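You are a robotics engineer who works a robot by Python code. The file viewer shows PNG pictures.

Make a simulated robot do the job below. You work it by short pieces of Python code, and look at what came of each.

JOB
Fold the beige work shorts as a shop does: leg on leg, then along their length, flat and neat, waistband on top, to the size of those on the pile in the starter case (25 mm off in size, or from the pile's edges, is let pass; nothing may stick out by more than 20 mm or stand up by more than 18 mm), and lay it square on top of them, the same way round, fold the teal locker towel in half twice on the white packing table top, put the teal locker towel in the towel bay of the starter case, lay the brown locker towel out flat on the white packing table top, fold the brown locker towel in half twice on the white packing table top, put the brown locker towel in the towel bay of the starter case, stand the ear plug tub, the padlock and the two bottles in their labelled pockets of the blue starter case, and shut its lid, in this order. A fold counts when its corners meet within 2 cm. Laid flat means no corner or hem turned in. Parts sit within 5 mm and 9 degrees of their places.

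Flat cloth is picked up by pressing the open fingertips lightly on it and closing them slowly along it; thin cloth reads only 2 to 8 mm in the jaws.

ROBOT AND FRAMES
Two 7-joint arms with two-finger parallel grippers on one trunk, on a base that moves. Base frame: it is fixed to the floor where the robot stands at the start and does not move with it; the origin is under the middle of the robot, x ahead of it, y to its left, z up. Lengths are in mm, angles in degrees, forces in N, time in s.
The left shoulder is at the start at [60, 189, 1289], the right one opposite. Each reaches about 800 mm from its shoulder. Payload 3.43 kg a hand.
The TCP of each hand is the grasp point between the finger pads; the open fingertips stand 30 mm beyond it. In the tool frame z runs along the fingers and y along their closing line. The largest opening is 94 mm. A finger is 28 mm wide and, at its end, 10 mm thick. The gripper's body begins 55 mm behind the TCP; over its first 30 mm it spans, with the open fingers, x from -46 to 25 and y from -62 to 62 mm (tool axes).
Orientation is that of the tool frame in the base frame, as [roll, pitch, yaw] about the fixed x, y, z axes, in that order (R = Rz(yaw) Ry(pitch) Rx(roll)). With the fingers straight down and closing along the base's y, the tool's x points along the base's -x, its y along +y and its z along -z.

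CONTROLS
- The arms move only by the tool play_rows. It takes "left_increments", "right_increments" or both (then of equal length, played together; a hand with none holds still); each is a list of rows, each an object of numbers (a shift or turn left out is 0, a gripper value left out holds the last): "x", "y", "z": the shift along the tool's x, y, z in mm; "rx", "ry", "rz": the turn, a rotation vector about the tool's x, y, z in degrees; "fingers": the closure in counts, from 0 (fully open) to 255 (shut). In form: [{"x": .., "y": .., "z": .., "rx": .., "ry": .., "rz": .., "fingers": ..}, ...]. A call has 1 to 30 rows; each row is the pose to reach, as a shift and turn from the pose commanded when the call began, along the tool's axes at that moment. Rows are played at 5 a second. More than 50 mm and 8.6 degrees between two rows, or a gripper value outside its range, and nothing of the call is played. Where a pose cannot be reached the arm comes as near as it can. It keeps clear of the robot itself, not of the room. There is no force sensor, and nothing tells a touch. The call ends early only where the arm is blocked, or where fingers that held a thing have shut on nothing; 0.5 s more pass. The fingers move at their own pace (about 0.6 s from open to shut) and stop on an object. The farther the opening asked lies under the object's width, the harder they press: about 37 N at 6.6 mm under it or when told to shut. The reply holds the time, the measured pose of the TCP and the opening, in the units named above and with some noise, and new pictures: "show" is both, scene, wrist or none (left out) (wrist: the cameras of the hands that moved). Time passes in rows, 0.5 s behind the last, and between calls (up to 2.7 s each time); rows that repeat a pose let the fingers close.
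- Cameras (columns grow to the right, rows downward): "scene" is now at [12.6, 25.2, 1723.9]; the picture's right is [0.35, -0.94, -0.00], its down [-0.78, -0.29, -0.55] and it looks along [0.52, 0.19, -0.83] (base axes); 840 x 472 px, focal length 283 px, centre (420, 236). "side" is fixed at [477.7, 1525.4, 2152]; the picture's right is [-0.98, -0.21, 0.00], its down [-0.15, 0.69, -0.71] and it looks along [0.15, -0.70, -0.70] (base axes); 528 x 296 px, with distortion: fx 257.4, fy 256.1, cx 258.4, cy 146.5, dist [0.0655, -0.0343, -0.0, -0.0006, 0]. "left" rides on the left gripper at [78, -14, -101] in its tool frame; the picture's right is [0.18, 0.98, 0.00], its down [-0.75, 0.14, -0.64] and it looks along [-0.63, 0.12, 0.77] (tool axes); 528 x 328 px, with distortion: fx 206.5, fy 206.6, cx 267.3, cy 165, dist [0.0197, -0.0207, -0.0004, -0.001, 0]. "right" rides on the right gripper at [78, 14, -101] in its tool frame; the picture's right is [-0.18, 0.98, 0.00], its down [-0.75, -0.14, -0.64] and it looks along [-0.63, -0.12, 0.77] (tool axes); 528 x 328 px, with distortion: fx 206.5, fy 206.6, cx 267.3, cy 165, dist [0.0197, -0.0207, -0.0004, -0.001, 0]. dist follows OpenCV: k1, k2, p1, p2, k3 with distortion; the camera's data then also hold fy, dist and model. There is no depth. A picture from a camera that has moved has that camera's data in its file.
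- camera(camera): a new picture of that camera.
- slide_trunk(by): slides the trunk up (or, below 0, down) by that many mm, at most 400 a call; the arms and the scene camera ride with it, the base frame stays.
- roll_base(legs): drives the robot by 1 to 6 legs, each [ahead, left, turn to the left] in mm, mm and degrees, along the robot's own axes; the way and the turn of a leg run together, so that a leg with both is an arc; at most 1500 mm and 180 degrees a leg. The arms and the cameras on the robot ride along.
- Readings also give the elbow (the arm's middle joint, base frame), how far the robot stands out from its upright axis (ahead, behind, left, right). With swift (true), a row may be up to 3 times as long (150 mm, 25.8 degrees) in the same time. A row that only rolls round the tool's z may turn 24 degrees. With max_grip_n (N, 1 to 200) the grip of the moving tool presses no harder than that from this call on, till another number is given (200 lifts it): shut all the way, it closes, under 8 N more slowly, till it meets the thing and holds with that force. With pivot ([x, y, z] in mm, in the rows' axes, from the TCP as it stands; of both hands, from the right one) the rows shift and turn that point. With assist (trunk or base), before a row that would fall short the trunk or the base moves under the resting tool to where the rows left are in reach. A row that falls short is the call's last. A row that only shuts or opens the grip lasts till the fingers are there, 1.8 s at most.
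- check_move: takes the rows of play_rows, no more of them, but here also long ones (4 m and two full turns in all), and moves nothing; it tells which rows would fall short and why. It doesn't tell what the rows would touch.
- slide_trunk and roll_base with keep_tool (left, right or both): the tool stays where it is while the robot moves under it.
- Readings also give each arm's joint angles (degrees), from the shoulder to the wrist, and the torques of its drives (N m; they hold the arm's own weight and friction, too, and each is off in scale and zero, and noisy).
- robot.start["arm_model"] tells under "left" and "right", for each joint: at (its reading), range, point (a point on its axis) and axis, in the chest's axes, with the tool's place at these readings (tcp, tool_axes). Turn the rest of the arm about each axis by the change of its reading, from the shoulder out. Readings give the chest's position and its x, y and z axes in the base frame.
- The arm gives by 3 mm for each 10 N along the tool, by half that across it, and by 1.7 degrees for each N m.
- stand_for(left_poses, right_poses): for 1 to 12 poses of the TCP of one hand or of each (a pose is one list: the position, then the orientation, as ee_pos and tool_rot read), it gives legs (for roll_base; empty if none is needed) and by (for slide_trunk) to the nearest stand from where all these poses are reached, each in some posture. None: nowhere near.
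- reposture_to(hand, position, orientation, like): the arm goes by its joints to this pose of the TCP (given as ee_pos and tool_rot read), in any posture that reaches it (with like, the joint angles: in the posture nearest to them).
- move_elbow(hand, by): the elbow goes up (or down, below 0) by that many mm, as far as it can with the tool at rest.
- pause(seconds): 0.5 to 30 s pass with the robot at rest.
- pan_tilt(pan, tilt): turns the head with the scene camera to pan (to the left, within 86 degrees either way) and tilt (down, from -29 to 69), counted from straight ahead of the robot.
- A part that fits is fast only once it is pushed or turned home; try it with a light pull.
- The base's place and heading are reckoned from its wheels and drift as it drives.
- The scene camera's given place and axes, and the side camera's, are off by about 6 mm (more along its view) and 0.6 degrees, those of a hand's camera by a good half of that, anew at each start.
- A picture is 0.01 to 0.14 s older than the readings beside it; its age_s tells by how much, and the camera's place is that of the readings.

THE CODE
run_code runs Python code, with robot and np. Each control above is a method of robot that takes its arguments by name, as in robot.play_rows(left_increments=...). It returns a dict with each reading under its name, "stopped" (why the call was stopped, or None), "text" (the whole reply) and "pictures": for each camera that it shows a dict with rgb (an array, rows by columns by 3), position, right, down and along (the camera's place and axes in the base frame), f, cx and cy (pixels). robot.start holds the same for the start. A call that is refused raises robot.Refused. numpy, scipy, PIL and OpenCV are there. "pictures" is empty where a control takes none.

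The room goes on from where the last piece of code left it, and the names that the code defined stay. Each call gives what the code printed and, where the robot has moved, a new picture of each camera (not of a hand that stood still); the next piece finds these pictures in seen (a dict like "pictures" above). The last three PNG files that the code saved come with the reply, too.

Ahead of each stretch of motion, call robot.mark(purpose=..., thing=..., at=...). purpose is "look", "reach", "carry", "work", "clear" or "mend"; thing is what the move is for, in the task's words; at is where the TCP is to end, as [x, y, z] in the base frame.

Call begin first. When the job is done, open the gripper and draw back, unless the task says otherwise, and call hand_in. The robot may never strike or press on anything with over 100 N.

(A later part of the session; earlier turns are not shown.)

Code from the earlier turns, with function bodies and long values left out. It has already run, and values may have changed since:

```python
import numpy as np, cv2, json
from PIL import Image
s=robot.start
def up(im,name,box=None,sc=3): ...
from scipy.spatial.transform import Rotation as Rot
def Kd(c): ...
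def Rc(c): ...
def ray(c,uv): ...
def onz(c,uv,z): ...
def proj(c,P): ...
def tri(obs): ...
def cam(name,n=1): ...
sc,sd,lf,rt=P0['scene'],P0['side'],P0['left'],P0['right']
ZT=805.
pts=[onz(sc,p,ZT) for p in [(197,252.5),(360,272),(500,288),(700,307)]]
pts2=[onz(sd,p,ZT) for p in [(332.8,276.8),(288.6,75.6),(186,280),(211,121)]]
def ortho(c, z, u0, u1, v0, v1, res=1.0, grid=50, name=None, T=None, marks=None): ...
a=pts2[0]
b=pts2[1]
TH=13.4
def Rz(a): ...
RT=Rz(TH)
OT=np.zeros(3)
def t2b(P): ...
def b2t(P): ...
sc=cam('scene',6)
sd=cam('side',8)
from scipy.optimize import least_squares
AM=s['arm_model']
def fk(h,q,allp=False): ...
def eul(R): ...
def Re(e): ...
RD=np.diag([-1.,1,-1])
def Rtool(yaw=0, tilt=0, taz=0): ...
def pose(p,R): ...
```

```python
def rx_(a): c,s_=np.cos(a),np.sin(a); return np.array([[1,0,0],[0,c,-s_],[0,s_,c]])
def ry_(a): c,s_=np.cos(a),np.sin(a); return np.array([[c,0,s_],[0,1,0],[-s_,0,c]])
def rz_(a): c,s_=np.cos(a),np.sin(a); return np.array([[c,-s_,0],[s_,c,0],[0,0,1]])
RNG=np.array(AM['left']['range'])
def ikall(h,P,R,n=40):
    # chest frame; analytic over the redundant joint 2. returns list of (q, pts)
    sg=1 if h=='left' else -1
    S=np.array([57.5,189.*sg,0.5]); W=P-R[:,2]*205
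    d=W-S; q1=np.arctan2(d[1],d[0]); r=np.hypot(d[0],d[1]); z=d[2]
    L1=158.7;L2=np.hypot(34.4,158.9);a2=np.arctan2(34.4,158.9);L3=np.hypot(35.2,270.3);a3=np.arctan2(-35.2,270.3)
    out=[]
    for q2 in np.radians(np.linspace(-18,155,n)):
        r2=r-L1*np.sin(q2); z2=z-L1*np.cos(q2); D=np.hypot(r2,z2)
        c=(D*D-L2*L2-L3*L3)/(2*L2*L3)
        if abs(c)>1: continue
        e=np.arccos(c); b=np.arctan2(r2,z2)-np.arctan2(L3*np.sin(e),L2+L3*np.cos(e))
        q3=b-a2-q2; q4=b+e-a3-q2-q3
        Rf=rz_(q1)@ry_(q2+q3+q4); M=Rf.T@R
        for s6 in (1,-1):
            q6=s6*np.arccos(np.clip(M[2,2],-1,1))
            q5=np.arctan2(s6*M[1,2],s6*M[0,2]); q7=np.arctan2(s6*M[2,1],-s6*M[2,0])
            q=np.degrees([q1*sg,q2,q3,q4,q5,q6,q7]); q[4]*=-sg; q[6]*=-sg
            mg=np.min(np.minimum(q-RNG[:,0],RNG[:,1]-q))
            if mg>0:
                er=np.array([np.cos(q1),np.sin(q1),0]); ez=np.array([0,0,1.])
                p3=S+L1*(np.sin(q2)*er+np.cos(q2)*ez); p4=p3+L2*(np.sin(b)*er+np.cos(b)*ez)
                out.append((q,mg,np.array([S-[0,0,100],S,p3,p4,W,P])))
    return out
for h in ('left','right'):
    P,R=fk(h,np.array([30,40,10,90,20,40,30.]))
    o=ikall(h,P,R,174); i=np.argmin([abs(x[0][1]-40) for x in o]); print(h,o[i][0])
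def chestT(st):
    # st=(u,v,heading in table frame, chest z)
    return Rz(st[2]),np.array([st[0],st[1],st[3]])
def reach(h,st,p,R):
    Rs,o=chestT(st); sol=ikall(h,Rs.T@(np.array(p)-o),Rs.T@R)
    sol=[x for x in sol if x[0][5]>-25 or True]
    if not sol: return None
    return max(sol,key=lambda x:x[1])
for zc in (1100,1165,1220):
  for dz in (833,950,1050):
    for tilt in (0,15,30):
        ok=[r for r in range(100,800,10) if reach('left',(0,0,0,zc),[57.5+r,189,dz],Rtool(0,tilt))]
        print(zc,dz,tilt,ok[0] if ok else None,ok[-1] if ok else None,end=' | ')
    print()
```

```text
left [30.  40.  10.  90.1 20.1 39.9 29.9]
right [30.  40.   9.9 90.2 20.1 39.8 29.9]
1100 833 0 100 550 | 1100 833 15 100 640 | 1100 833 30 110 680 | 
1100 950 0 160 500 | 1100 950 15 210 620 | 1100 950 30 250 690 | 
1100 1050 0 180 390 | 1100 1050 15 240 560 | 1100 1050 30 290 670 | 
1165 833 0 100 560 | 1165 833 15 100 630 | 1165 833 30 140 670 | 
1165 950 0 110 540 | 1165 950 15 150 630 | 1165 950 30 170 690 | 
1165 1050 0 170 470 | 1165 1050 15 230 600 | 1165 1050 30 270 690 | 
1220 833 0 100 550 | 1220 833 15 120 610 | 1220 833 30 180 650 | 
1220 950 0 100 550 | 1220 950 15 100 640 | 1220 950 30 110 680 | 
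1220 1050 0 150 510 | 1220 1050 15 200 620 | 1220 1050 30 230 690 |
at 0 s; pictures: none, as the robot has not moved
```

```python
import itertools,time
def segd(a,b,c,d):
    t=np.linspace(0,1,7)[:,None]; A=a+(b-a)*t; B=c+(d-c)*t
    return np.min(np.linalg.norm(A[:,None]-B[None],axis=2))
def armclear(p1,p2):
    return min(segd(p1[i],p1[i+1],p2[j],p2[j+1]) for i in range(1,5) for j in range(1,5))
def chestclear(p):
    # hand against the chest plate (chest frame)
    t=np.linspace(0,1,5)[:,None]; A=p[4]+(p[5]-p[4])*t
    dx=np.maximum(A[:,0]-150,0); dy=np.maximum(abs(A[:,1])-250,0); dz=np.maximum(np.maximum(A[:,2]+100,-180-A[:,2]),0)
    return np.min(np.sqrt(dx**2+dy**2+dz**2))
def maxr(dz,tilt): return {0:555,15:630,30:675}[tilt]
res=[]
keys=[((585,455,833),(990,352,833)),((585,172,1020),(990,172,960)),((585,-111,840),(990,-8,840))]
for near in ('left','right'):
  far='right' if near=='left' else 'left'
  for hd in range(-60,70,10):
    for u in range(250,480,20):
      for v in range(-400,700,40):
        st=(u,v,hd,1165); Rs,o=chestT(st)
        col=[(Rs@np.array([-100,y,0])+o)[0] for y in (-80,80)]+[(Rs@np.array([-230,y,0])+o)[0] for y in (-80,80)]
        if max(col)>420: continue
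        sh={h:(Rs@np.array([57.5,189*(1 if h=='left' else -1),0])+o)[:2] for h in('left','right')}
        dn=[np.linalg.norm(np.array(k[0][:2])-sh[near]) for k in keys]; df=[np.linalg.norm(np.array(k[1][:2])-sh[far]) for k in keys]
        if max(dn+df)>680: continue
        cc=min((Rs.T@(np.array(k[0])-o))[0] for k in keys)
        res.append((near,hd,u,v,np.round(dn),np.round(df),round(cc)))
res.sort(key=lambda x:-x[-1])
for r in res[:25]: print(r)
```

```text
('left', 0, 290, 320, array([244., 412., 664.]), array([679., 644., 657.]), 295)
('left', 0, 310, 280, array([218., 368., 619.]), array([675., 628., 630.]), 275)
('left', 0, 310, 320, array([224., 401., 657.]), array([661., 624., 638.]), 275)
('right', 0, 310, 0, array([680., 421., 231.]), array([643., 623., 653.]), 275)
('right', 0, 310, 40, array([642., 388., 221.]), array([635., 625., 666.]), 275)
('left', 0, 330, 240, array([199., 324., 575.]), array([674., 615., 605.]), 255)
('left', 0, 330, 280, array([198., 357., 613.]), array([657., 608., 611.]), 255)
('left', 0, 330, 320, array([205., 391., 651.]), array([642., 604., 618.]), 255)
('right', 0, 330, 0, array([674., 411., 212.]), array([624., 603., 634.]), 255)
('right', 0, 330, 40, array([635., 377., 201.]), array([615., 605., 647.]), 255)
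('right', 0, 330, 80, array([598., 343., 198.]), array([608., 610., 663.]), 255)
('left', 10, 270, 280, array([292., 421., 655.]), array([678., 634., 640.]), 242)
('right', -10, 270, 40, array([677., 439., 295.]), array([645., 632., 669.]), 238)
('left', -10, 330, 360, array([184., 400., 668.]), array([663., 636., 659.]), 235)
('left', 0, 350, 200, array([189., 280., 531.]), array([675., 604., 583.]), 235)
('left', 0, 350, 240, array([179., 312., 568.]), array([656., 595., 585.]), 235)
('left', 0, 350, 280, array([178., 346., 607.]), array([638., 588., 591.]), 235)
('left', 0, 350, 320, array([186., 381., 645.]), array([623., 584., 599.]), 235)
('right', 0, 350, 0, array([668., 402., 194.]), array([605., 583., 615.]), 235)
('right', 0, 350, 40, array([630., 367., 182.]), array([595., 585., 629.]), 235)
('right', 0, 350, 80, array([591., 332., 178.]), array([588., 591., 645.]), 235)
('right', 0, 350, 120, array([553., 299., 182.]), array([584., 598., 663.]), 235)
('right', 10, 330, 0, array([652., 386., 178.]), array([655., 637., 668.]), 232)
('left', 10, 290, 240, array([272., 379., 611.]), array([675., 620., 615.]), 230)
('left', -10, 330, 320, array([171., 364., 629.]), array([676., 638., 650.]), 228)
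at 0 s; pictures: none, as the robot has not moved
```

```python
last=s
HH=('left','right')
def chest(r=None):
    r=r or last
    return np.array(r['chest axes'],float).T,np.array(r['chest position'],float)
def meas(h,r=None):
    r=r or last
    return np.array(r[h+'_ee_pos'],float),Re(r[h+'_tool_rot'])
def mkrow(P0,R0,P,R,f=None):
    d=R0.T@(P-P0); rv=Rot.from_matrix(R0.T@R).as_rotvec(degrees=True)
    row=dict(zip(('x','y','z','rx','ry','rz'),map(float,np.r_[d,rv])))
    if f is not None: row['fingers']=float(f)
    return row
def emul(st,L=None,Rr=None):
    Rs,o=chestT(st); Rc_,oc=chest(); kw={}
    for h,ps in (('left',L),('right',Rr)):
        if ps is None: continue
        P0_,R0_=meas(h)
        kw[h+'_increments']=[mkrow(P0_,R0_,Rc_@(Rs.T@(np.array(p,float)-o))+oc,Rc_@Rs.T@R) for p,R in ps]
    return robot.check_move(**kw)
def foldpath(t0n,t1n,tf,n=10,hn=170,hf=120):
    L=[([585,455,930],Rtool(0))];Rr=[([990,352,930],Rtool(0,tf))]
    for a in np.linspace(0,np.pi,n):
        w=(1-np.cos(a))/2
        L.append(([585,172+283*np.cos(a),835+hn*np.sin(a)],Rtool(0,t0n+(t1n-t0n)*w**2,-90)))
        Rr.append(([990,172+180*np.cos(a),835+hf*np.sin(a)],Rtool(0,tf)))
    return L,Rr
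for st,t1,tf in [((310,280,0,1165),15,30),((310,280,0,1200),15,32),((330,240,0,1200),10,30),((300,250,8,1200),15,30)]:
    L,Rr=foldpath(0,t1,tf)
    r=emul(st,L,Rr); print(st,r['text'][:900]); print()
for uv,z in [((359,193),190),((370,200.6),190),((384,145),750),((401,149),750),((319,194),190),((369,209),190),((324,172),190)]:
    print(uv,onz(sd,uv,z))
```

```text
(310, 280, 0, 1165) left hand would fall short: row 7, 8, 9, 10, 11 (row 7: the arm would meet the other arm; short by 55.0 mm and 1.0 degrees; another posture of the arm reaches the last pose; with assist the robot looks for a place from which the rows are in reach)
right hand would fall short: row 2 (row 2: the arm is stretched; short by 21.0 mm and 0.0 degrees; another posture of the arm reaches the last pose; with assist the robot looks for a place from which the rows are in reach)

(310, 280, 0, 1200) left hand would fall short: row 7, 8, 9, 10, 11 (row 7: the arm would meet the other arm; short by 25.0 mm and 1.0 degrees; the last pose is in reach with the trunk moved by -50.0 mm; with assist the robot looks for a place from which the rows are in reach)
right hand would fall short: row 2, 3, 9, 10 (row 2: the arm is stretched; short by 36.0 mm and 0.0 degrees; another posture of the arm reaches the last pose; with assist the robot looks for a place from which the rows are in reach)

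(330, 240, 0, 1200) left hand would fall short: row 1, 2, 3, 4, 5, 6, 7, 8, 9, 10, 11 (row 1: the arm would meet the robot's body; short by 10.0 mm and 0.0 degrees; another posture of the arm reaches the last pose; with assist the robot looks for a place from which the rows are in reach)
right hand would fall short: row 2, 3 (row 2: the arm is stretched; short by 60.0 mm and 0.0 degrees; another posture of the arm reaches the last pose; with assist the robot looks for a place from which the rows are in reach)

(300, 250, 8, 1200) left hand would fall short: row 7, 8, 9, 10, 11 (row 7: the arm would meet the other arm; short by 29.0 mm and 1.0 degrees; another posture of the arm reaches the last pose; with assist the robot looks for a place from which the rows are in reach)
right hand would fall short: row 2, 3, 11 (row 2: the arm is stretched; short by 36.0 mm and 0.0 degrees; another posture of the arm reaches the last pose; with assist the robot looks for a place from which the rows are in reach)

(359, 193) [-130.3  -22.4  190. ]
(370, 200.6) [-218.7   41.1  190. ]
(384, 145) [-171.9  -85.9  750. ]
(401, 149) [-289.5  -66.1  750. ]
(319, 194) [222.4  66.1 190. ]
(369, 209) [-201.9  131.8  190. ]
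(324, 172) [ 185.2 -208.   190. ]
at 0 s; pictures: scene, side
```

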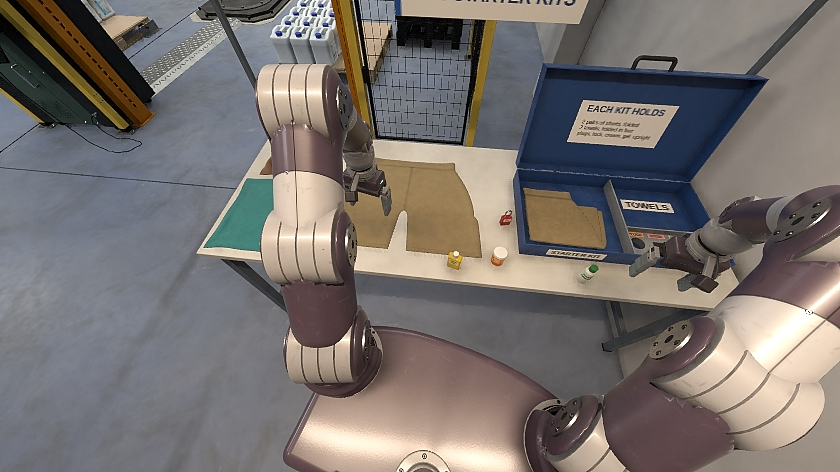

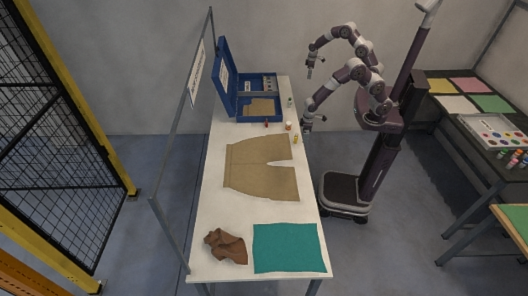

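```python
for hd,vA,sh,zc,tf in [(50,-10,290,1165,15),(50,20,300,1165,12),(55,20,310,1165,8),(55,50,340,1165,0),(50,-10,290,1190,15)]:
    stA=(425,vA,hd,zc); stB=(425,vA-sh,hd,zc)
    m=172+sh/2
    L=[([585,455,900],Rtool(0)),([585,455,833],Rtool(0)),([585,420,910],Rtool(0)),([585,m,980],Rtool(0))]
    Rr=[([990,352,900],Rtool(0,tf)),([990,352,833],Rtool(0,tf)),([990,345,870],Rtool(0,tf)),([990,m,915],Rtool(0,tf))]
    L+=[([585,-70+sh,910],Rtool(0,10,90)),([585,-111+sh,838],Rtool(0,15,90))]
    Rr+=[([990,0+sh,880],Rtool(0,20,40)),([990,-8+sh,838],Rtool(0,25,50))]
    r=emul(stA,L,Rr); print(hd,vA,sh,zc,tf,r['text'][:900]); print()
```

```text
50 -10 290 1165 15 every row is in reach

50 20 300 1165 12 left hand would fall short: row 6 (row 6: the arm would meet the robot's body; short by 76.0 mm and 5.0 degrees; the last pose is in reach with the trunk moved by 100.0 mm; with assist the robot looks for a place from which the rows are in reach)

55 20 310 1165 8 left hand would fall short: row 6 (row 6: the arm would meet the robot's body; short by 53.0 mm and 4.0 degrees; the last pose is in reach with the trunk moved by 100.0 mm; with assist the robot looks for a place from which the rows are in reach)

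55 50 340 1165 0 left hand would fall short: row 6 (row 6: the arm would meet the robot's body; short by 53.0 mm and 4.0 degrees; the last pose is in reach with the trunk moved by 100.0 mm; with assist the robot looks for a place from which the rows are in reach)

50 -10 290 1190 15 every row is in reach
at 0 s; pictures: scene, side
```

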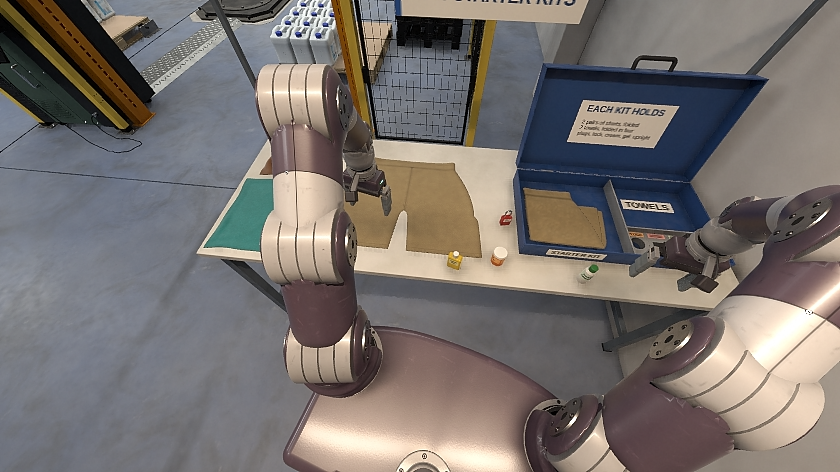

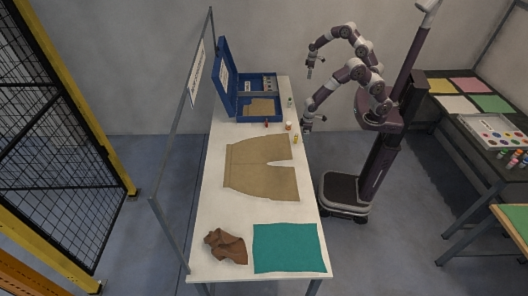

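```python
r=robot.camera(camera='side'); print(r.keys()); print(r['text'])
VIEWS={'start':dict(scene=sc,side=sd,left=cam('left',4),right=cam('right',4))}
def stand(r=None):
    r=r or last
    x,y,hd=r['robot x, y, heading']; p=b2t([x,y,0]); return np.array([p[0],p[1],hd-TH,r['chest position'][2]])
def leg_to(u,v,hd):
    st=stand(); th=np.radians(hd-st[2]); d=(Rz(st[2]).T@np.array([u-st[0],v-st[1],0]))[:2]
    if abs(th)>1e-4:
        V=np.array([[np.sin(th),-(1-np.cos(th))],[1-np.cos(th),np.sin(th)]])/th; d=np.linalg.solve(V,d)
    return [float(d[0]),float(d[1]),float(np.degrees(th))]
def mark(purpose,thing,p): robot.mark(purpose=purpose,thing=thing,at=[float(x) for x in t2b(p)])
def tp(h,r=None):
    P,R=meas(h,r); return b2t(P),RT.T@R
def show(r=None):
    r=r or last
    print('t',r.get('clock'),'stop',r.get('stopped'),'stand',stand(r))
    for h in HH:
        P,R=tp(h,r); print(' ',h,P,'z',np.round(R[:,2],2).tolist(),'y',np.round(R[:,1],2).tolist(),'w',r[h+'_width'],'q',r[h+'_joint angles'],'tq',r[h+'_joint torques'])
mark('reach','beige work shorts',[585,455,900])
lg=leg_to(425,-10,50); print(lg)
last=robot.roll_base(legs=[lg]); show()
last=robot.slide_trunk(by=-108); show()
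last=robot.pan_tilt(pan=-20,tilt=64); show()
```

```text
dict_keys(['stopped', 'text', 'taken', 'pictures'])
taken
[424.360409891305, -150.53395234959837, 63.50000000000001]
t 7.3 stop stopped in leg 1: the robot was blocked (the scanner: something stands in the base's way); the commanded pose is now the measured one stand [ 416.3  -22.6   46.1 1288.1]
  left [ 476.9  531.4 1121.8] z [-0.0, -0.01, -1.0] y [-0.73, 0.69, -0.0] w 93.8 q [21.4, 32.3, 8.4, 101.5, 0.1, 38.3, -21.2] tq [-0.51, -12.2, -10.6, -2.92, 0.04, 0.04, 0.0]
  right [1029.    53.  1134.4] z [0.01, 0.0, -1.0] y [-0.72, 0.69, -0.0] w 93.8 q [26.2, 40.5, 3.5, 88.8, 0.1, 46.7, -26.3] tq [-0.84, -13.93, -7.74, -5.03, -0.15, 0.08, -0.01]
t 9.2 stop None stand [ 416.3  -22.6   46.1 1179.9]
  left [ 476.1  531.8 1014.4] z [-0.0, -0.01, -1.0] y [-0.73, 0.69, -0.0] w 93.8 q [21.4, 32.5, 7.9, 101.7, 0.1, 38.4, -21.3] tq [-0.79, -11.88, -10.85, -3.09, 0.0, -0.02, 0.07]
  right [1028.7   53.  1027.7] z [0.01, 0.0, -1.0] y [-0.72, 0.69, -0.0] w 93.8 q [26.2, 40.2, 4.0, 88.4, 0.1, 46.9, -26.3] tq [-0.97, -13.54, -7.38, -5.23, -0.15, -0.02, 0.06]
t 10.7 stop None stand [ 416.3  -22.6   46.1 1179.8]
  left [ 476.4  531.5 1014.1] z [-0.0, -0.01, -1.0] y [-0.73, 0.69, -0.0] w 93.8 q [21.4, 32.5, 8.0, 101.8, 0.1, 38.3, -21.2] tq [-0.48, -11.96, -10.76, -3.02, 0.03, 0.09, 0.05]
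  right [1029.    53.1 1026.8] z [0.01, 0.0, -1.0] y [-0.72, 0.69, -0.0] w 93.8 q [26.2, 40.2, 4.0, 88.4, 0.1, 46.8, -26.3] tq [-1.2, -14.03, -7.46, -4.71, -0.14, 0.03, 0.0]
at 11 s; pictures: scene, right, left, side
```

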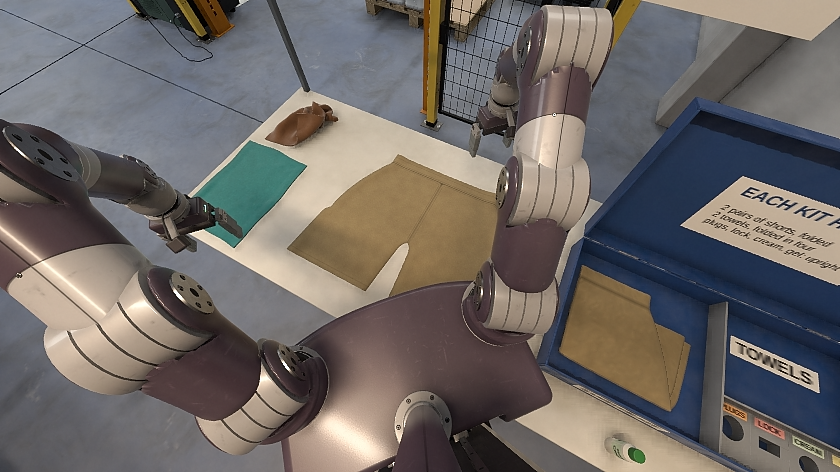

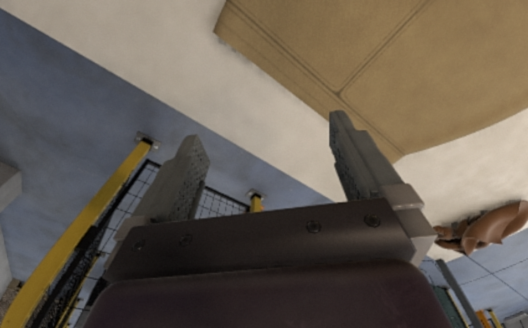

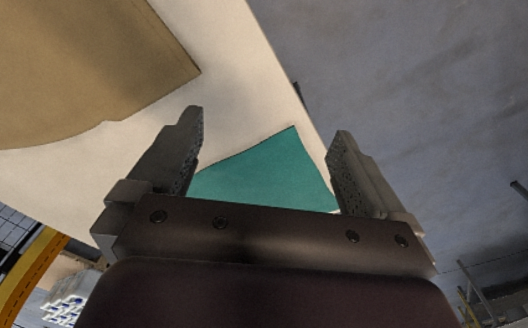

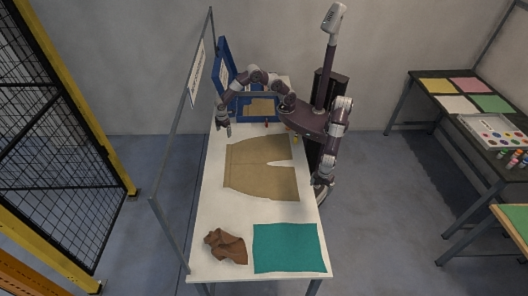

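```python
V=dict(scene=cam('scene',6),side=cam('side',6),left=cam('left',4),right=cam('right',4)); VIEWS['A']=V
ortho(V['scene'],ZT,250,1250,-1000,1000,1.2,100,'a.png')
up(V['scene'],'b.png',(400,230,840,472),4)
up(V['side'],'c.png',(200,0,400,296),5)
```

```text
at 11 s; pictures: a.png, b.png, c.png
```

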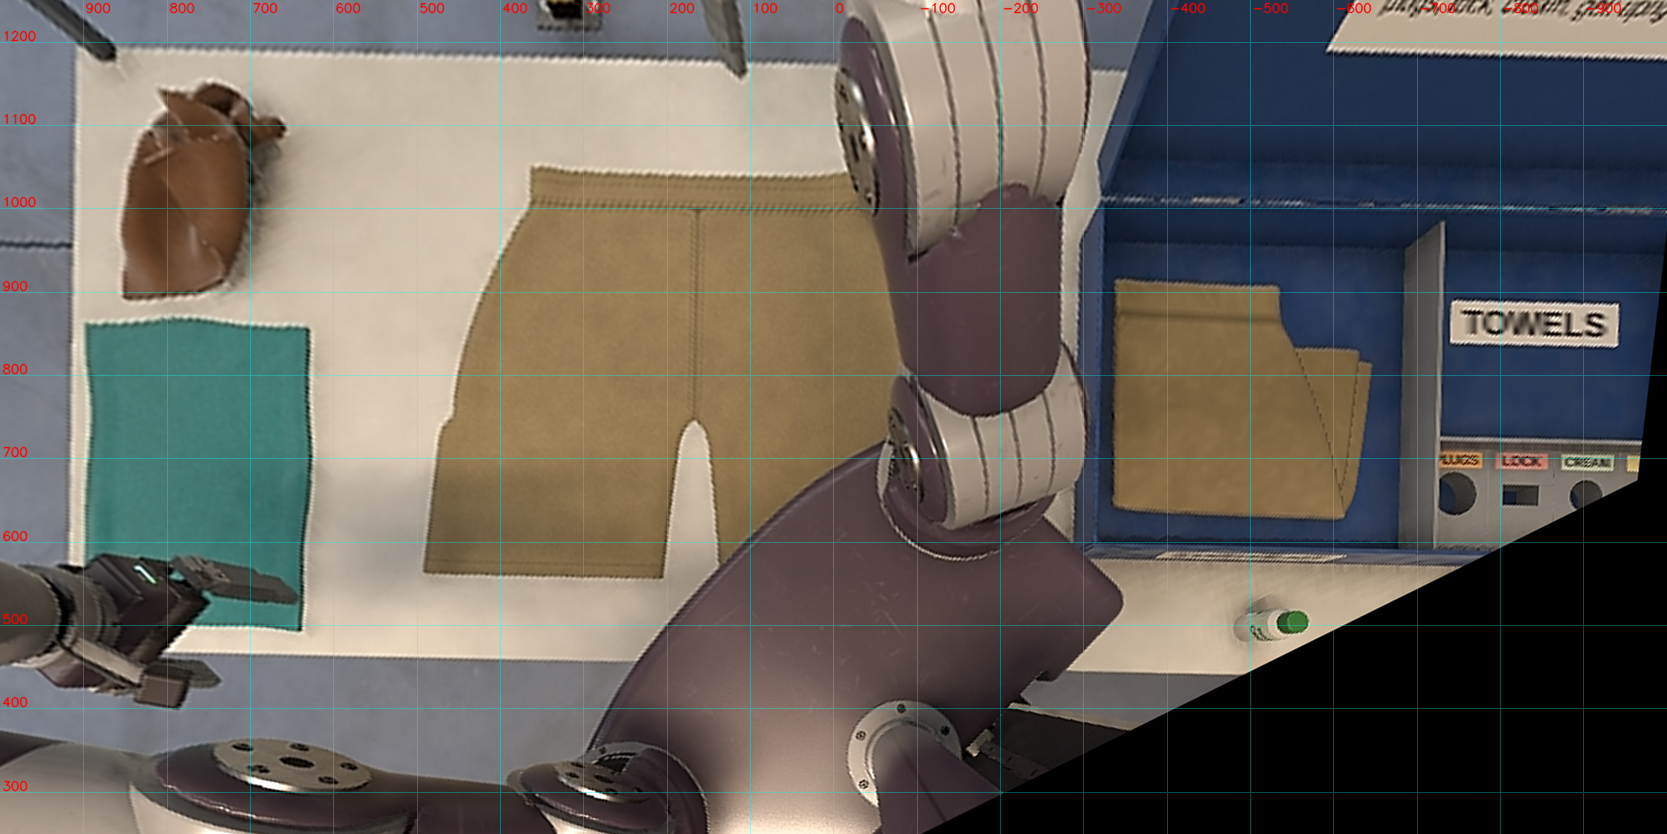

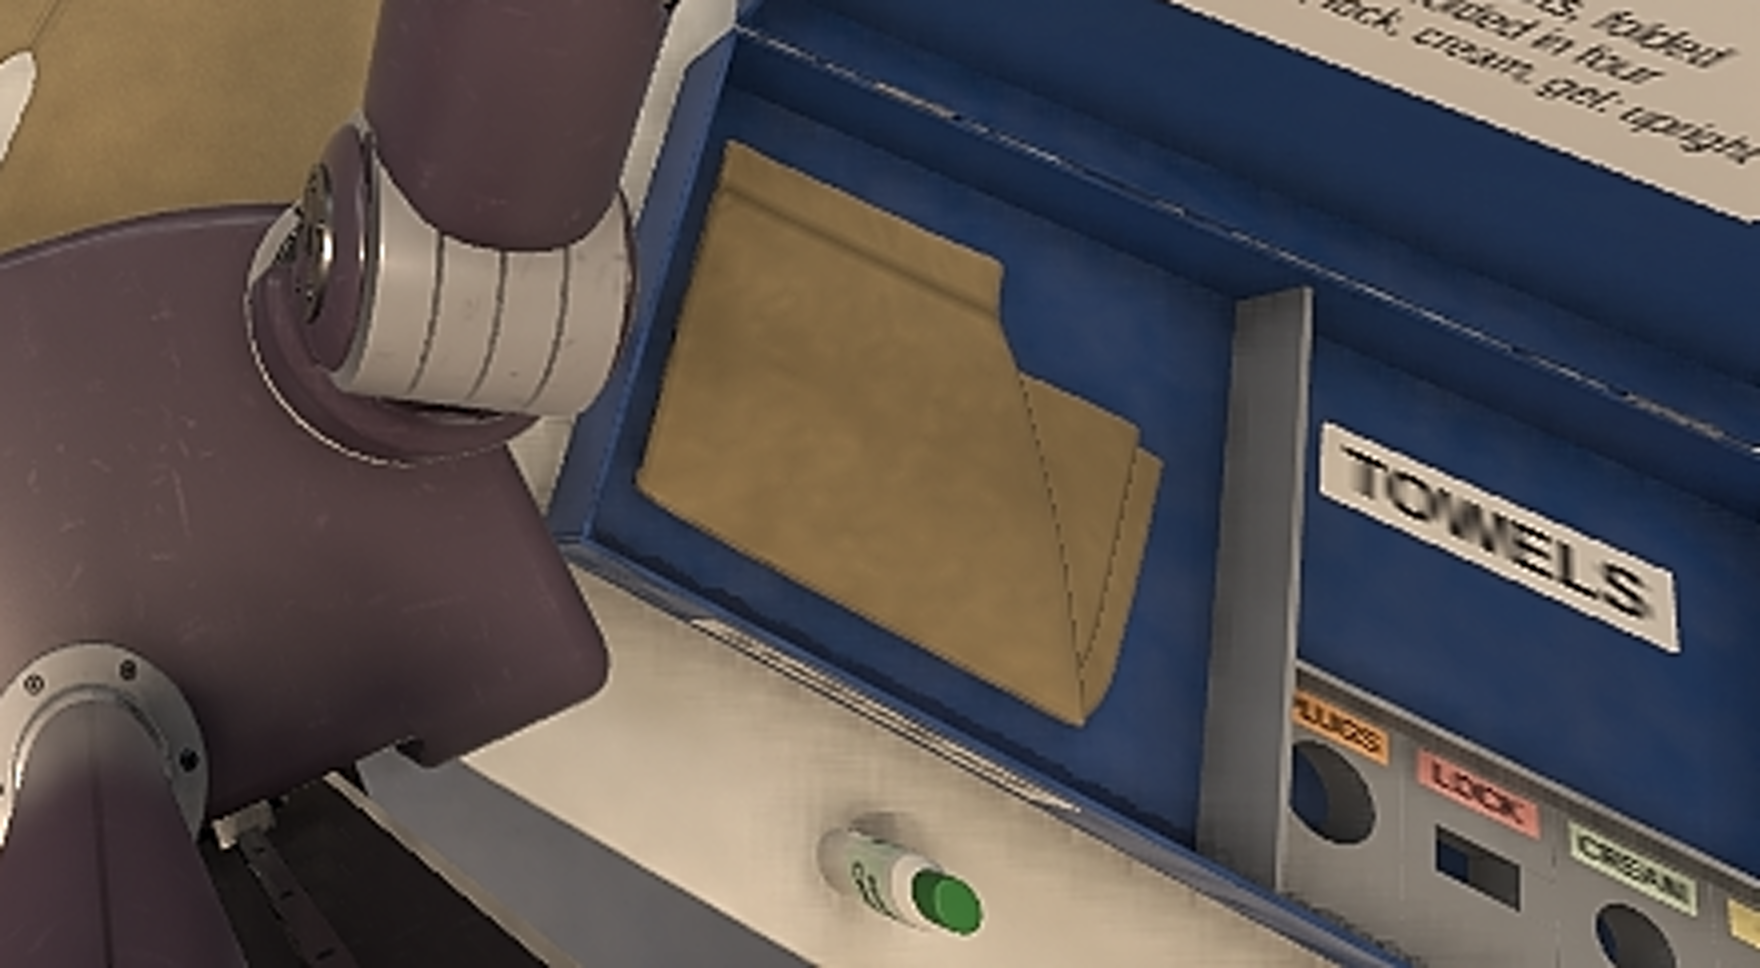

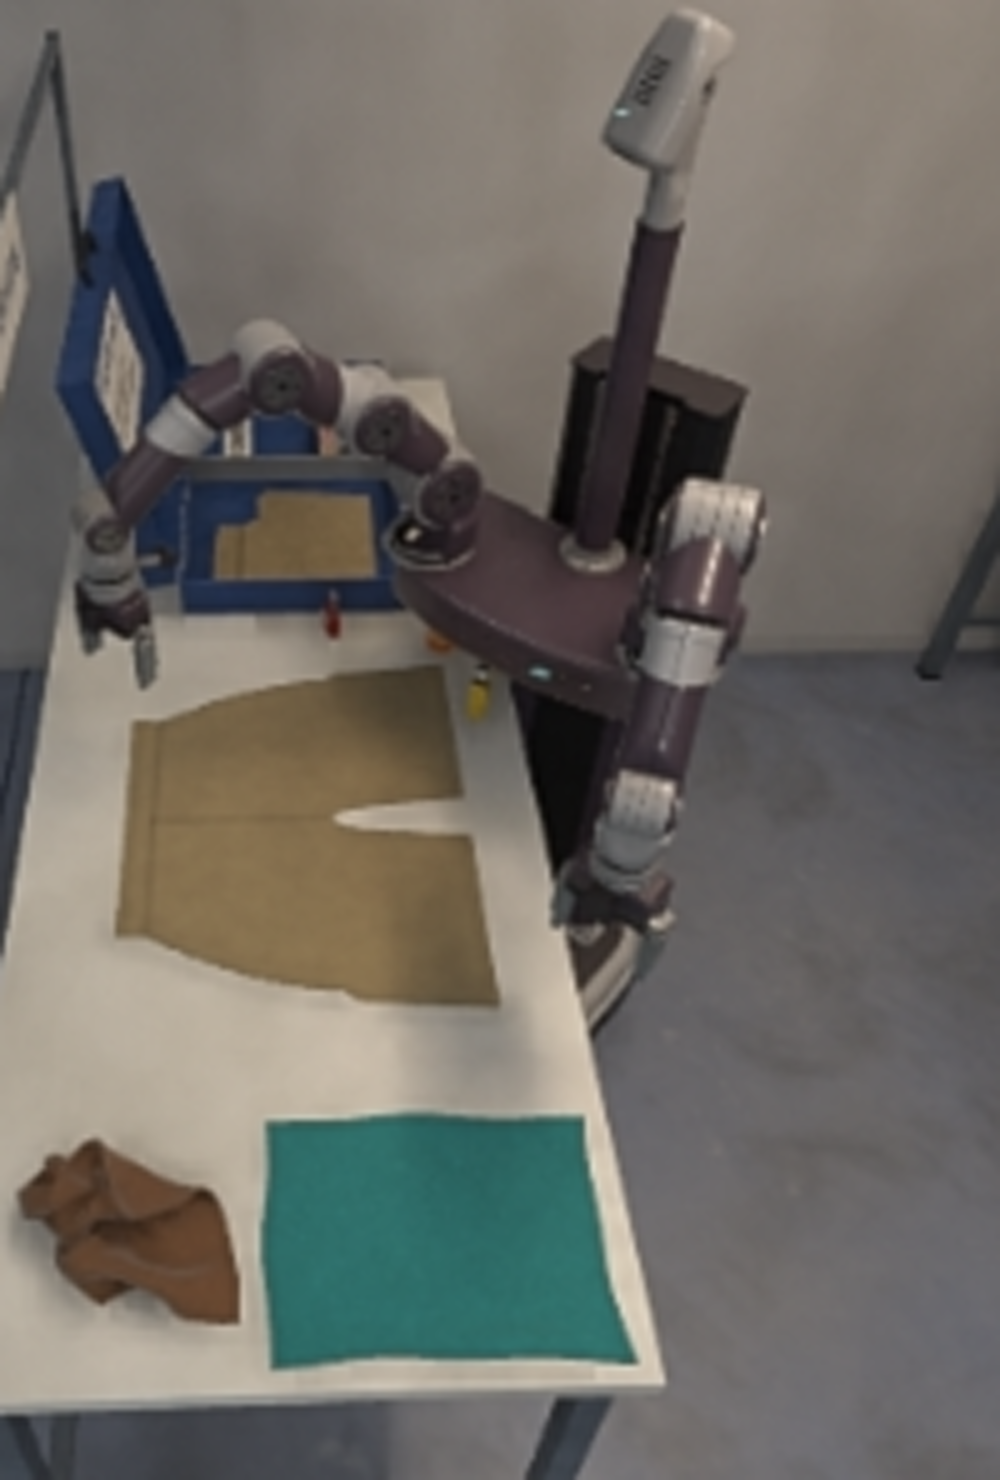

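```python
from scipy.ndimage import gaussian_filter
def patch(c,u,v,z,half,res=1.0):
    return ortho(c,z,u-half,u+half,v-half,v+half,res,0).astype(np.float32)
def match(cref,u,v,z,c,half=35,search=40,blur=1.5,guess=(0,0)):
    a=patch(cref,u,v,z,half); b=patch(c,u+guess[0],v+guess[1],z,half+search)
    a=cv2.GaussianBlur(a,(0,0),blur); b=cv2.GaussianBlur(b,(0,0),blur)
    m=cv2.matchTemplate(b,a,cv2.TM_CCOEFF_NORMED); _,mx,_,(x,y)=cv2.minMaxLoc(m)
    if not(0<x<m.shape[1]-1 and 0<y<m.shape[0]-1): return None,0
    dx=(m[y,x-1]-m[y,x+1])/(2*(m[y,x-1]-2*m[y,x]+m[y,x+1])); dy=(m[y-1,x]-m[y+1,x])/(2*(m[y-1,x]-2*m[y,x]+m[y+1,x]))
    return np.array([u+guess[0]-(y+dy-search),v+guess[1]-(x+dx-search),z]),mx
FE={'hemLo':('A',565,490),'hemLi':('A',558,204),'crotch':('A',745,166),'waistL':('A',1048,361),'tealFR':('A',856,629),'tealFL':('A',861,897),'tealNR':('A',494,637),
    'hemRo':('start',552,-142),'hemRi':('start',553,140),'waistR':('start',1048,-17),'tealNL':('start',473,907),'seam':('A',1000,163),'notchL':('A',748,460),
    'towL':('A',864,-741),'towR':('A',858,-940),'pileFL':('A',913,-338),'pileFR':('A',906,-534),'pileNL':('A',640,-337),'pileNR':('A',630,-612)}
OBS=[]
for n,(rv,u,v) in FE.items():
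    cref=VIEWS[rv]['scene']; out=[]
    OBS.append((n,rv,'scene',proj(cref,t2b([u,v,ZT]))))
    for vn,V_ in VIEWS.items():
        for cn,c in V_.items():
            if (vn,cn)==(rv,'scene') or (cn=='side' and vn!='start'): continue
            uv=proj(c,t2b([u,v,ZT])); H,W=c['rgb'].shape[:2]
            if not(3<uv[0]<W-3 and 3<uv[1]<H-3): continue
            p,mx=match(cref,u,v,ZT,c,30,45)
            if p is not None and mx>0.88:
                OBS.append((n,vn,cn,proj(c,t2b(p)))); out.append(f"{vn}.{cn} {p[:2]-[u,v]} {mx:.2f}")
    print(n,out)
```

```text
hemLo ['start.side [-18.5  -4.1] 0.97', 'start.left [-24.6  -5.2] 0.98', 'A.left [-6.6 -4.9] 0.98']
hemLi ['start.scene [-6.9  5.9] 0.97', 'start.side [-11.3   4.2] 0.93', 'start.left [-15.6   4.6] 0.97']
crotch ['start.scene [-4.4  9.4] 0.98', 'start.side [-10.8   5.6] 0.92', 'start.left [-20.3   9.1] 0.98']
waistL ['start.side [-25.6   8. ] 0.96']
tealFR ['start.side [-26.6   5.4] 0.97', 'start.left [-42.9  -8.8] 0.98']
tealFL ['start.scene [-20.2  11.5] 0.98']
tealNR ['start.side [-19.2  -0.8] 0.92', 'start.left [-24.6 -13.2] 0.96', 'A.left [ -3.  -10.5] 0.97']
hemRo ['start.side [-2.6 -3.1] 0.93', 'start.left [-6.1  2.5] 0.93']
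hemRi ['start.side [-3.3 -2.8] 0.95', 'start.left [-7.9  0.7] 0.99']
waistR ['start.side [-22.  -12.3] 0.94', 'start.right [8.8 1.4] 0.91', 'A.right [-1.3 -8.7] 0.90']
tealNL []
seam []
notchL ['start.side [-18.6   3. ] 0.98', 'start.left [-35.6   0.2] 0.95', 'A.left [-8.4 -3.3] 0.99']
towL ['start.scene [19.3 12.7] 0.94']
towR ['start.scene [24.  10.6] 0.96']
pileFL ['start.scene [13.8 13.2] 0.97']
pileFR ['start.scene [17.8 12.8] 0.98', 'start.side [-1.7 -3.6] 0.92', 'start.left [8.6 9.5] 0.98']
pileNL ['start.scene [13.   7.7] 0.94', 'start.left [  4.  -35.6] 0.91']
pileNR ['start.scene [21.8  4.9] 0.94', 'start.side [ 1.6 -7.6] 0.88', 'start.right [32.4  3.1] 0.90']
at 11 s; pictures: none, as the robot has not moved
```

```python
CN=['scene','side','left','right']
CAL={n:np.zeros(6) for n in CN}
def corr(c,name,cal=None,D=None):
    # camera with its mount error put right; D=(dx,dy,dth,cx,cy) base drift -> world
    k=(CAL[name] if cal is None else cal); R=Rc(c); o=np.array(c['position'],float)+R@k[:3]; R=R@Rot.from_rotvec(k[3:],degrees=True).as_matrix()
    if D is not None:
        Rd=Rz(D[2]); cc=np.array([D[3],D[4],0]); o=Rd@(o-cc)+cc+[D[0],D[1],0]; R=Rd@R
    c2=dict(c); c2['position']=o; c2['right'],c2['down'],c2['along']=R.T; return c2
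OBS=[o for o in OBS if not (o[0]=='pileNL' and o[2]=='left') and not (o[0]=='pileNR' and o[2]!='scene')]
names=sorted({o[0] for o in OBS}); cA=t2b([416,-22,0])
def unpack(x):
    cal={n:x[6*i:6*i+6] for i,n in enumerate(CN)}; D=np.r_[x[24:27],cA[:2]]; zt=x[27]; pts=x[28:].reshape(-1,3); return cal,D,zt,pts
def resid(x,pr=False):
    cal,D,zt,pts=unpack(x); r=[]
    for n,vn,cn,uv in OBS:
        c=corr(VIEWS[vn][cn],cn,cal[cn],D if (vn=='A' and cn!='side') else None)
        e=proj(c,pts[names.index(n)])-uv
        if pr: print(n,vn,cn,np.round(e,2).tolist())
        r+=list(e/(0.3 if cn in('scene','side') else 0.8))
    for n in CN: r+=list(cal[n][:3]/(4 if n in('scene','side') else 3))+list(cal[n][3:]/(0.4 if n in('scene','side') else 0.3))
    r+=[D[0]/15,D[1]/15,D[2]/2]
    for n,p in zip(names,pts):
        r.append((p[2]-zt-2)/(1.0 if n[:3] not in('pil','tow','wai') else (3 if n[:3]=='wai' else 20)))
    return np.array(r)
x0=np.r_[np.zeros(27),ZT,np.concatenate([t2b([FE[n][1],FE[n][2],ZT]) for n in names])]
sol=least_squares(resid,x0,loss='soft_l1'); cal,D,zt,pts=unpack(sol.x); resid(sol.x,True)
cov=np.linalg.inv(sol.jac.T@sol.jac); sdv=np.sqrt(np.diag(cov))
with np.printoptions(precision=2):
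    print(cal,D,zt,sdv[:28])
for n,p in zip(names,pts): print(n,b2t(p))
```

```text
hemLo A scene [-0.06, 0.13]
hemLo start side [0.09, 0.52]
hemLo start left [-0.19, 0.09]
hemLo A left [-0.69, 0.15]
hemLi A scene [-0.08, 0.02]
hemLi start scene [-0.01, -0.07]
hemLi start side [-0.04, -0.22]
hemLi start left [-0.07, 0.03]
crotch A scene [0.12, 0.0]
crotch start scene [-0.1, 0.02]
crotch start side [0.14, -0.03]
crotch start left [0.25, 0.15]
waistL A scene [-0.07, 0.16]
waistL start side [-0.39, -0.04]
tealFR A scene [-0.06, 0.1]
tealFR start side [-0.22, -0.16]
tealFR start left [0.48, 0.19]
tealFL A scene [0.13, -0.07]
tealFL start scene [-0.11, 0.18]
tealNR A scene [0.08, -0.22]
tealNR start side [0.06, -0.17]
tealNR start left [0.26, -0.34]
tealNR A left [0.23, -0.11]
hemRo start scene [0.11, -0.04]
hemRo start side [0.26, -0.09]
hemRo start left [0.61, -0.07]
hemRi start scene [-0.05, -0.11]
hemRi start side [0.13, -0.07]
hemRi start left [-0.15, -0.04]
waistR start scene [0.06, 0.07]
waistR start side [-0.64, 0.2]
waistR start right [0.19, -0.18]
waistR A right [0.01, -0.2]
tealNL start scene [-0.0, 0.0]
seam A scene [0.0, 0.0]
notchL A scene [-0.08, -0.07]
notchL start side [0.13, 0.17]
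notchL start left [-0.77, 1.88]
notchL A left [0.16, -0.52]
towL A scene [-0.13, 0.01]
towL start scene [0.28, -0.1]
towR A scene [-0.05, 0.01]
towR start scene [0.09, -0.05]
pileFL A scene [0.01, -0.02]
pileFL start scene [-0.0, 0.04]
pileFR A scene [0.02, -0.03]
pileFR start scene [-0.01, 0.03]
pileFR start side [0.01, 0.16]
pileFR start left [-0.2, 0.06]
pileNL A scene [-0.08, -0.04]
pileNL start scene [0.16, 0.02]
pileNR A scene [0.15, -0.01]
pileNR start scene [-0.31, 0.12]
{'scene': array([-2.27, -0.34,  9.97, -0.36, -0.03, -0.17]), 'side': array([-0.93, -0.5 , -2.9 , -0.31, -0.04, -0.17]), 'left': array([-0.78,  1.03, -1.14, -0.37,  0.45,  0.44]), 'right': array([  0.87, -11.51,  -2.69,   0.31,   0.19,  -0.09])} [ -3.01   2.94   1.36 409.77  75.01] 796.4723958110905 [3.38 2.62 3.17 0.12 0.19 0.16 3.87 3.75 4.96 0.14 0.15 0.27 2.08 2.54 2.67 0.31 0.21 0.19 2.68 6.02 3.5  0.48 0.28 0.24 1.91 1.54 0.1  3.36]
crotch [735.  178.  798.4]
hemLi [547.9 211.6 798.1]
hemLo [546.8 495.2 798.7]
hemRi [550.2 142.3 798.2]
hemRo [ 549.9 -138.9  798.5]
notchL [729.7 470.3 798.6]
pileFL [ 907.2 -313.4  812.5]
pileFR [ 907.1 -506.8  810.6]
pileNL [ 640.5 -319.5  813.2]
pileNR [ 637.5 -587.8  816.4]
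seam [987.4 181.7 798.5]
tealFL [829.6 903.8 798.7]
tealFR [831.4 639.7 798.3]
tealNL [467.5 903.7 798.5]
tealNR [473.5 640.1 798.1]
towL [ 874.7 -716.3  804.9]
towR [ 875.2 -915.7  803.6]
waistL [1026.5  377.6  800.9]
waistR [1032.4  -12.7  804.3]
at 11 s; pictures: none, as the robot has not moved
```

```python
for n in ('scene','side','left'): CAL[n]=cal[n].copy()
ZT=797.
RT0=Rz(TH)
def setdrift(D):
    # world = Rd (odo - cc) + cc + d ; table = RT0^T world
    global RT,OT
    Rd=Rz(D[2]); cc=np.array([D[3],D[4],0]); d=np.array([D[0],D[1],0])
    RT=Rd.T@RT0; OT=cc-Rd.T@(cc+d)
setdrift(D)
def totable(c,name):
    c=corr(c,name); R_,O_=(RT0,np.zeros(3)) if name=='side' else (RT,OT)
    c['position']=(c['position']-O_)@R_
    for k in('right','down','along'): c[k]=c[k]@R_
    c['name']=name
    return c
def tcam(name,n=3): 
    raw=cam(name,n); c=totable(raw,name); c['raw']=raw; return c
def ortho(c,z,u0,u1,v0,v1,res=1.0,grid=50,name=None,marks=None,gain=1.0):
    us=np.arange(u1,u0,-res); vs=np.arange(v1,v0,-res)
    U,V_=np.meshgrid(us,vs,indexing='ij')
    uv=proj(c,np.stack([U,V_,np.full_like(U,z,dtype=float)],-1).astype(float)).astype(np.float32)
    im=cv2.remap(np.ascontiguousarray(c['rgb']),uv[...,0],uv[...,1],cv2.INTER_CUBIC)
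    if gain!=1: im=np.clip(im*gain,0,255).astype(np.uint8)
    if grid:
        ov=im.copy()
        for u in np.arange(np.ceil(u0/grid)*grid,u1,grid):
            y=int(round((u1-u)/res)); cv2.line(ov,(0,y),(im.shape[1],y),(0,255,255),1)
        for v in np.arange(np.ceil(v0/grid)*grid,v1,grid):
            x=int(round((v1-v)/res)); cv2.line(ov,(x,0),(x,im.shape[0]),(0,255,255),1)
        im=cv2.addWeighted(ov,0.3,im,0.7,0)
        for u in np.arange(np.ceil(u0/grid)*grid,u1,grid):
            y=int(round((u1-u)/res)); cv2.putText(im,str(int(u)),(2,y-2),0,0.42,(255,0,0),1,cv2.LINE_AA)
        for v in np.arange(np.ceil(v0/grid)*grid,v1,grid):
            x=int(round((v1-v)/res)); cv2.putText(im,str(int(v)),(x+2,12),0,0.42,(255,0,0),1,cv2.LINE_AA)
    if marks is not None:
        for m in marks:
            cv2.drawMarker(im,(int(round((v1-m[1])/res)),int(round((u1-m[0])/res))),(255,0,255),cv2.MARKER_CROSS,10,1)
    if name: Image.fromarray(im).save(name)
    return im
def stand(r=None):
    r=r or last
    x,y,hd=r['robot x, y, heading']; p=b2t([x,y,0]); return np.array([p[0],p[1],hd-np.degrees(np.arctan2(RT[1,0],RT[0,0])),r['chest position'][2]])
def save(name,*ims,axis=1):
    if axis==1:
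        H=max(i.shape[0] for i in ims); ims=[np.pad(i,((0,H-i.shape[0]),(0,6),(0,0))) for i in ims]
    else:
        W=max(i.shape[1] for i in ims); ims=[np.pad(i,((0,6),(0,W-i.shape[1]),(0,0))) for i in ims]
    Image.fromarray(np.concatenate(ims,axis)).save(name)
REF={'A':totable(VIEWS['A']['scene'],'scene'),'side':totable(VIEWS['start']['side'],'side')}
_rt,_ot=RT,OT; RT,OT=RT0,np.zeros(3); REF['start']=totable(VIEWS['start']['scene'],'scene'); RT,OT=_rt,_ot
show()
ortho(REF['A'],ZT+2,500,1100,-100,560,0.6,50,'a.png')
save('b.png',ortho(totable(VIEWS['A']['left'],'left'),ZT+2,500,800,350,550,0.4,20),ortho(totable(VIEWS['A']['right'],'right'),ZT+2,900,1100,-60,420,0.5,20))
up(VIEWS['A']['scene'],'c.png',(255,90,350,155),14)
```

```text
t 10.7 stop None stand [ 414.1  -19.    47.5 1179.8]
  left [ 461.   536.3 1014.1] z [-0.0, -0.01, -1.0] y [-0.74, 0.67, -0.0] w 93.8 q [21.4, 32.5, 8.0, 101.8, 0.1, 38.3, -21.2] tq [-0.48, -11.96, -10.76, -3.02, 0.03, 0.09, 0.05]
  right [1024.8   71.2 1026.8] z [0.01, 0.0, -1.0] y [-0.74, 0.67, -0.0] w 93.8 q [26.2, 40.2, 4.0, 88.4, 0.1, 46.8, -26.3] tq [-1.2, -14.03, -7.46, -4.71, -0.14, 0.03, 0.0]
at 11 s; pictures: a.png, b.png, c.png
```

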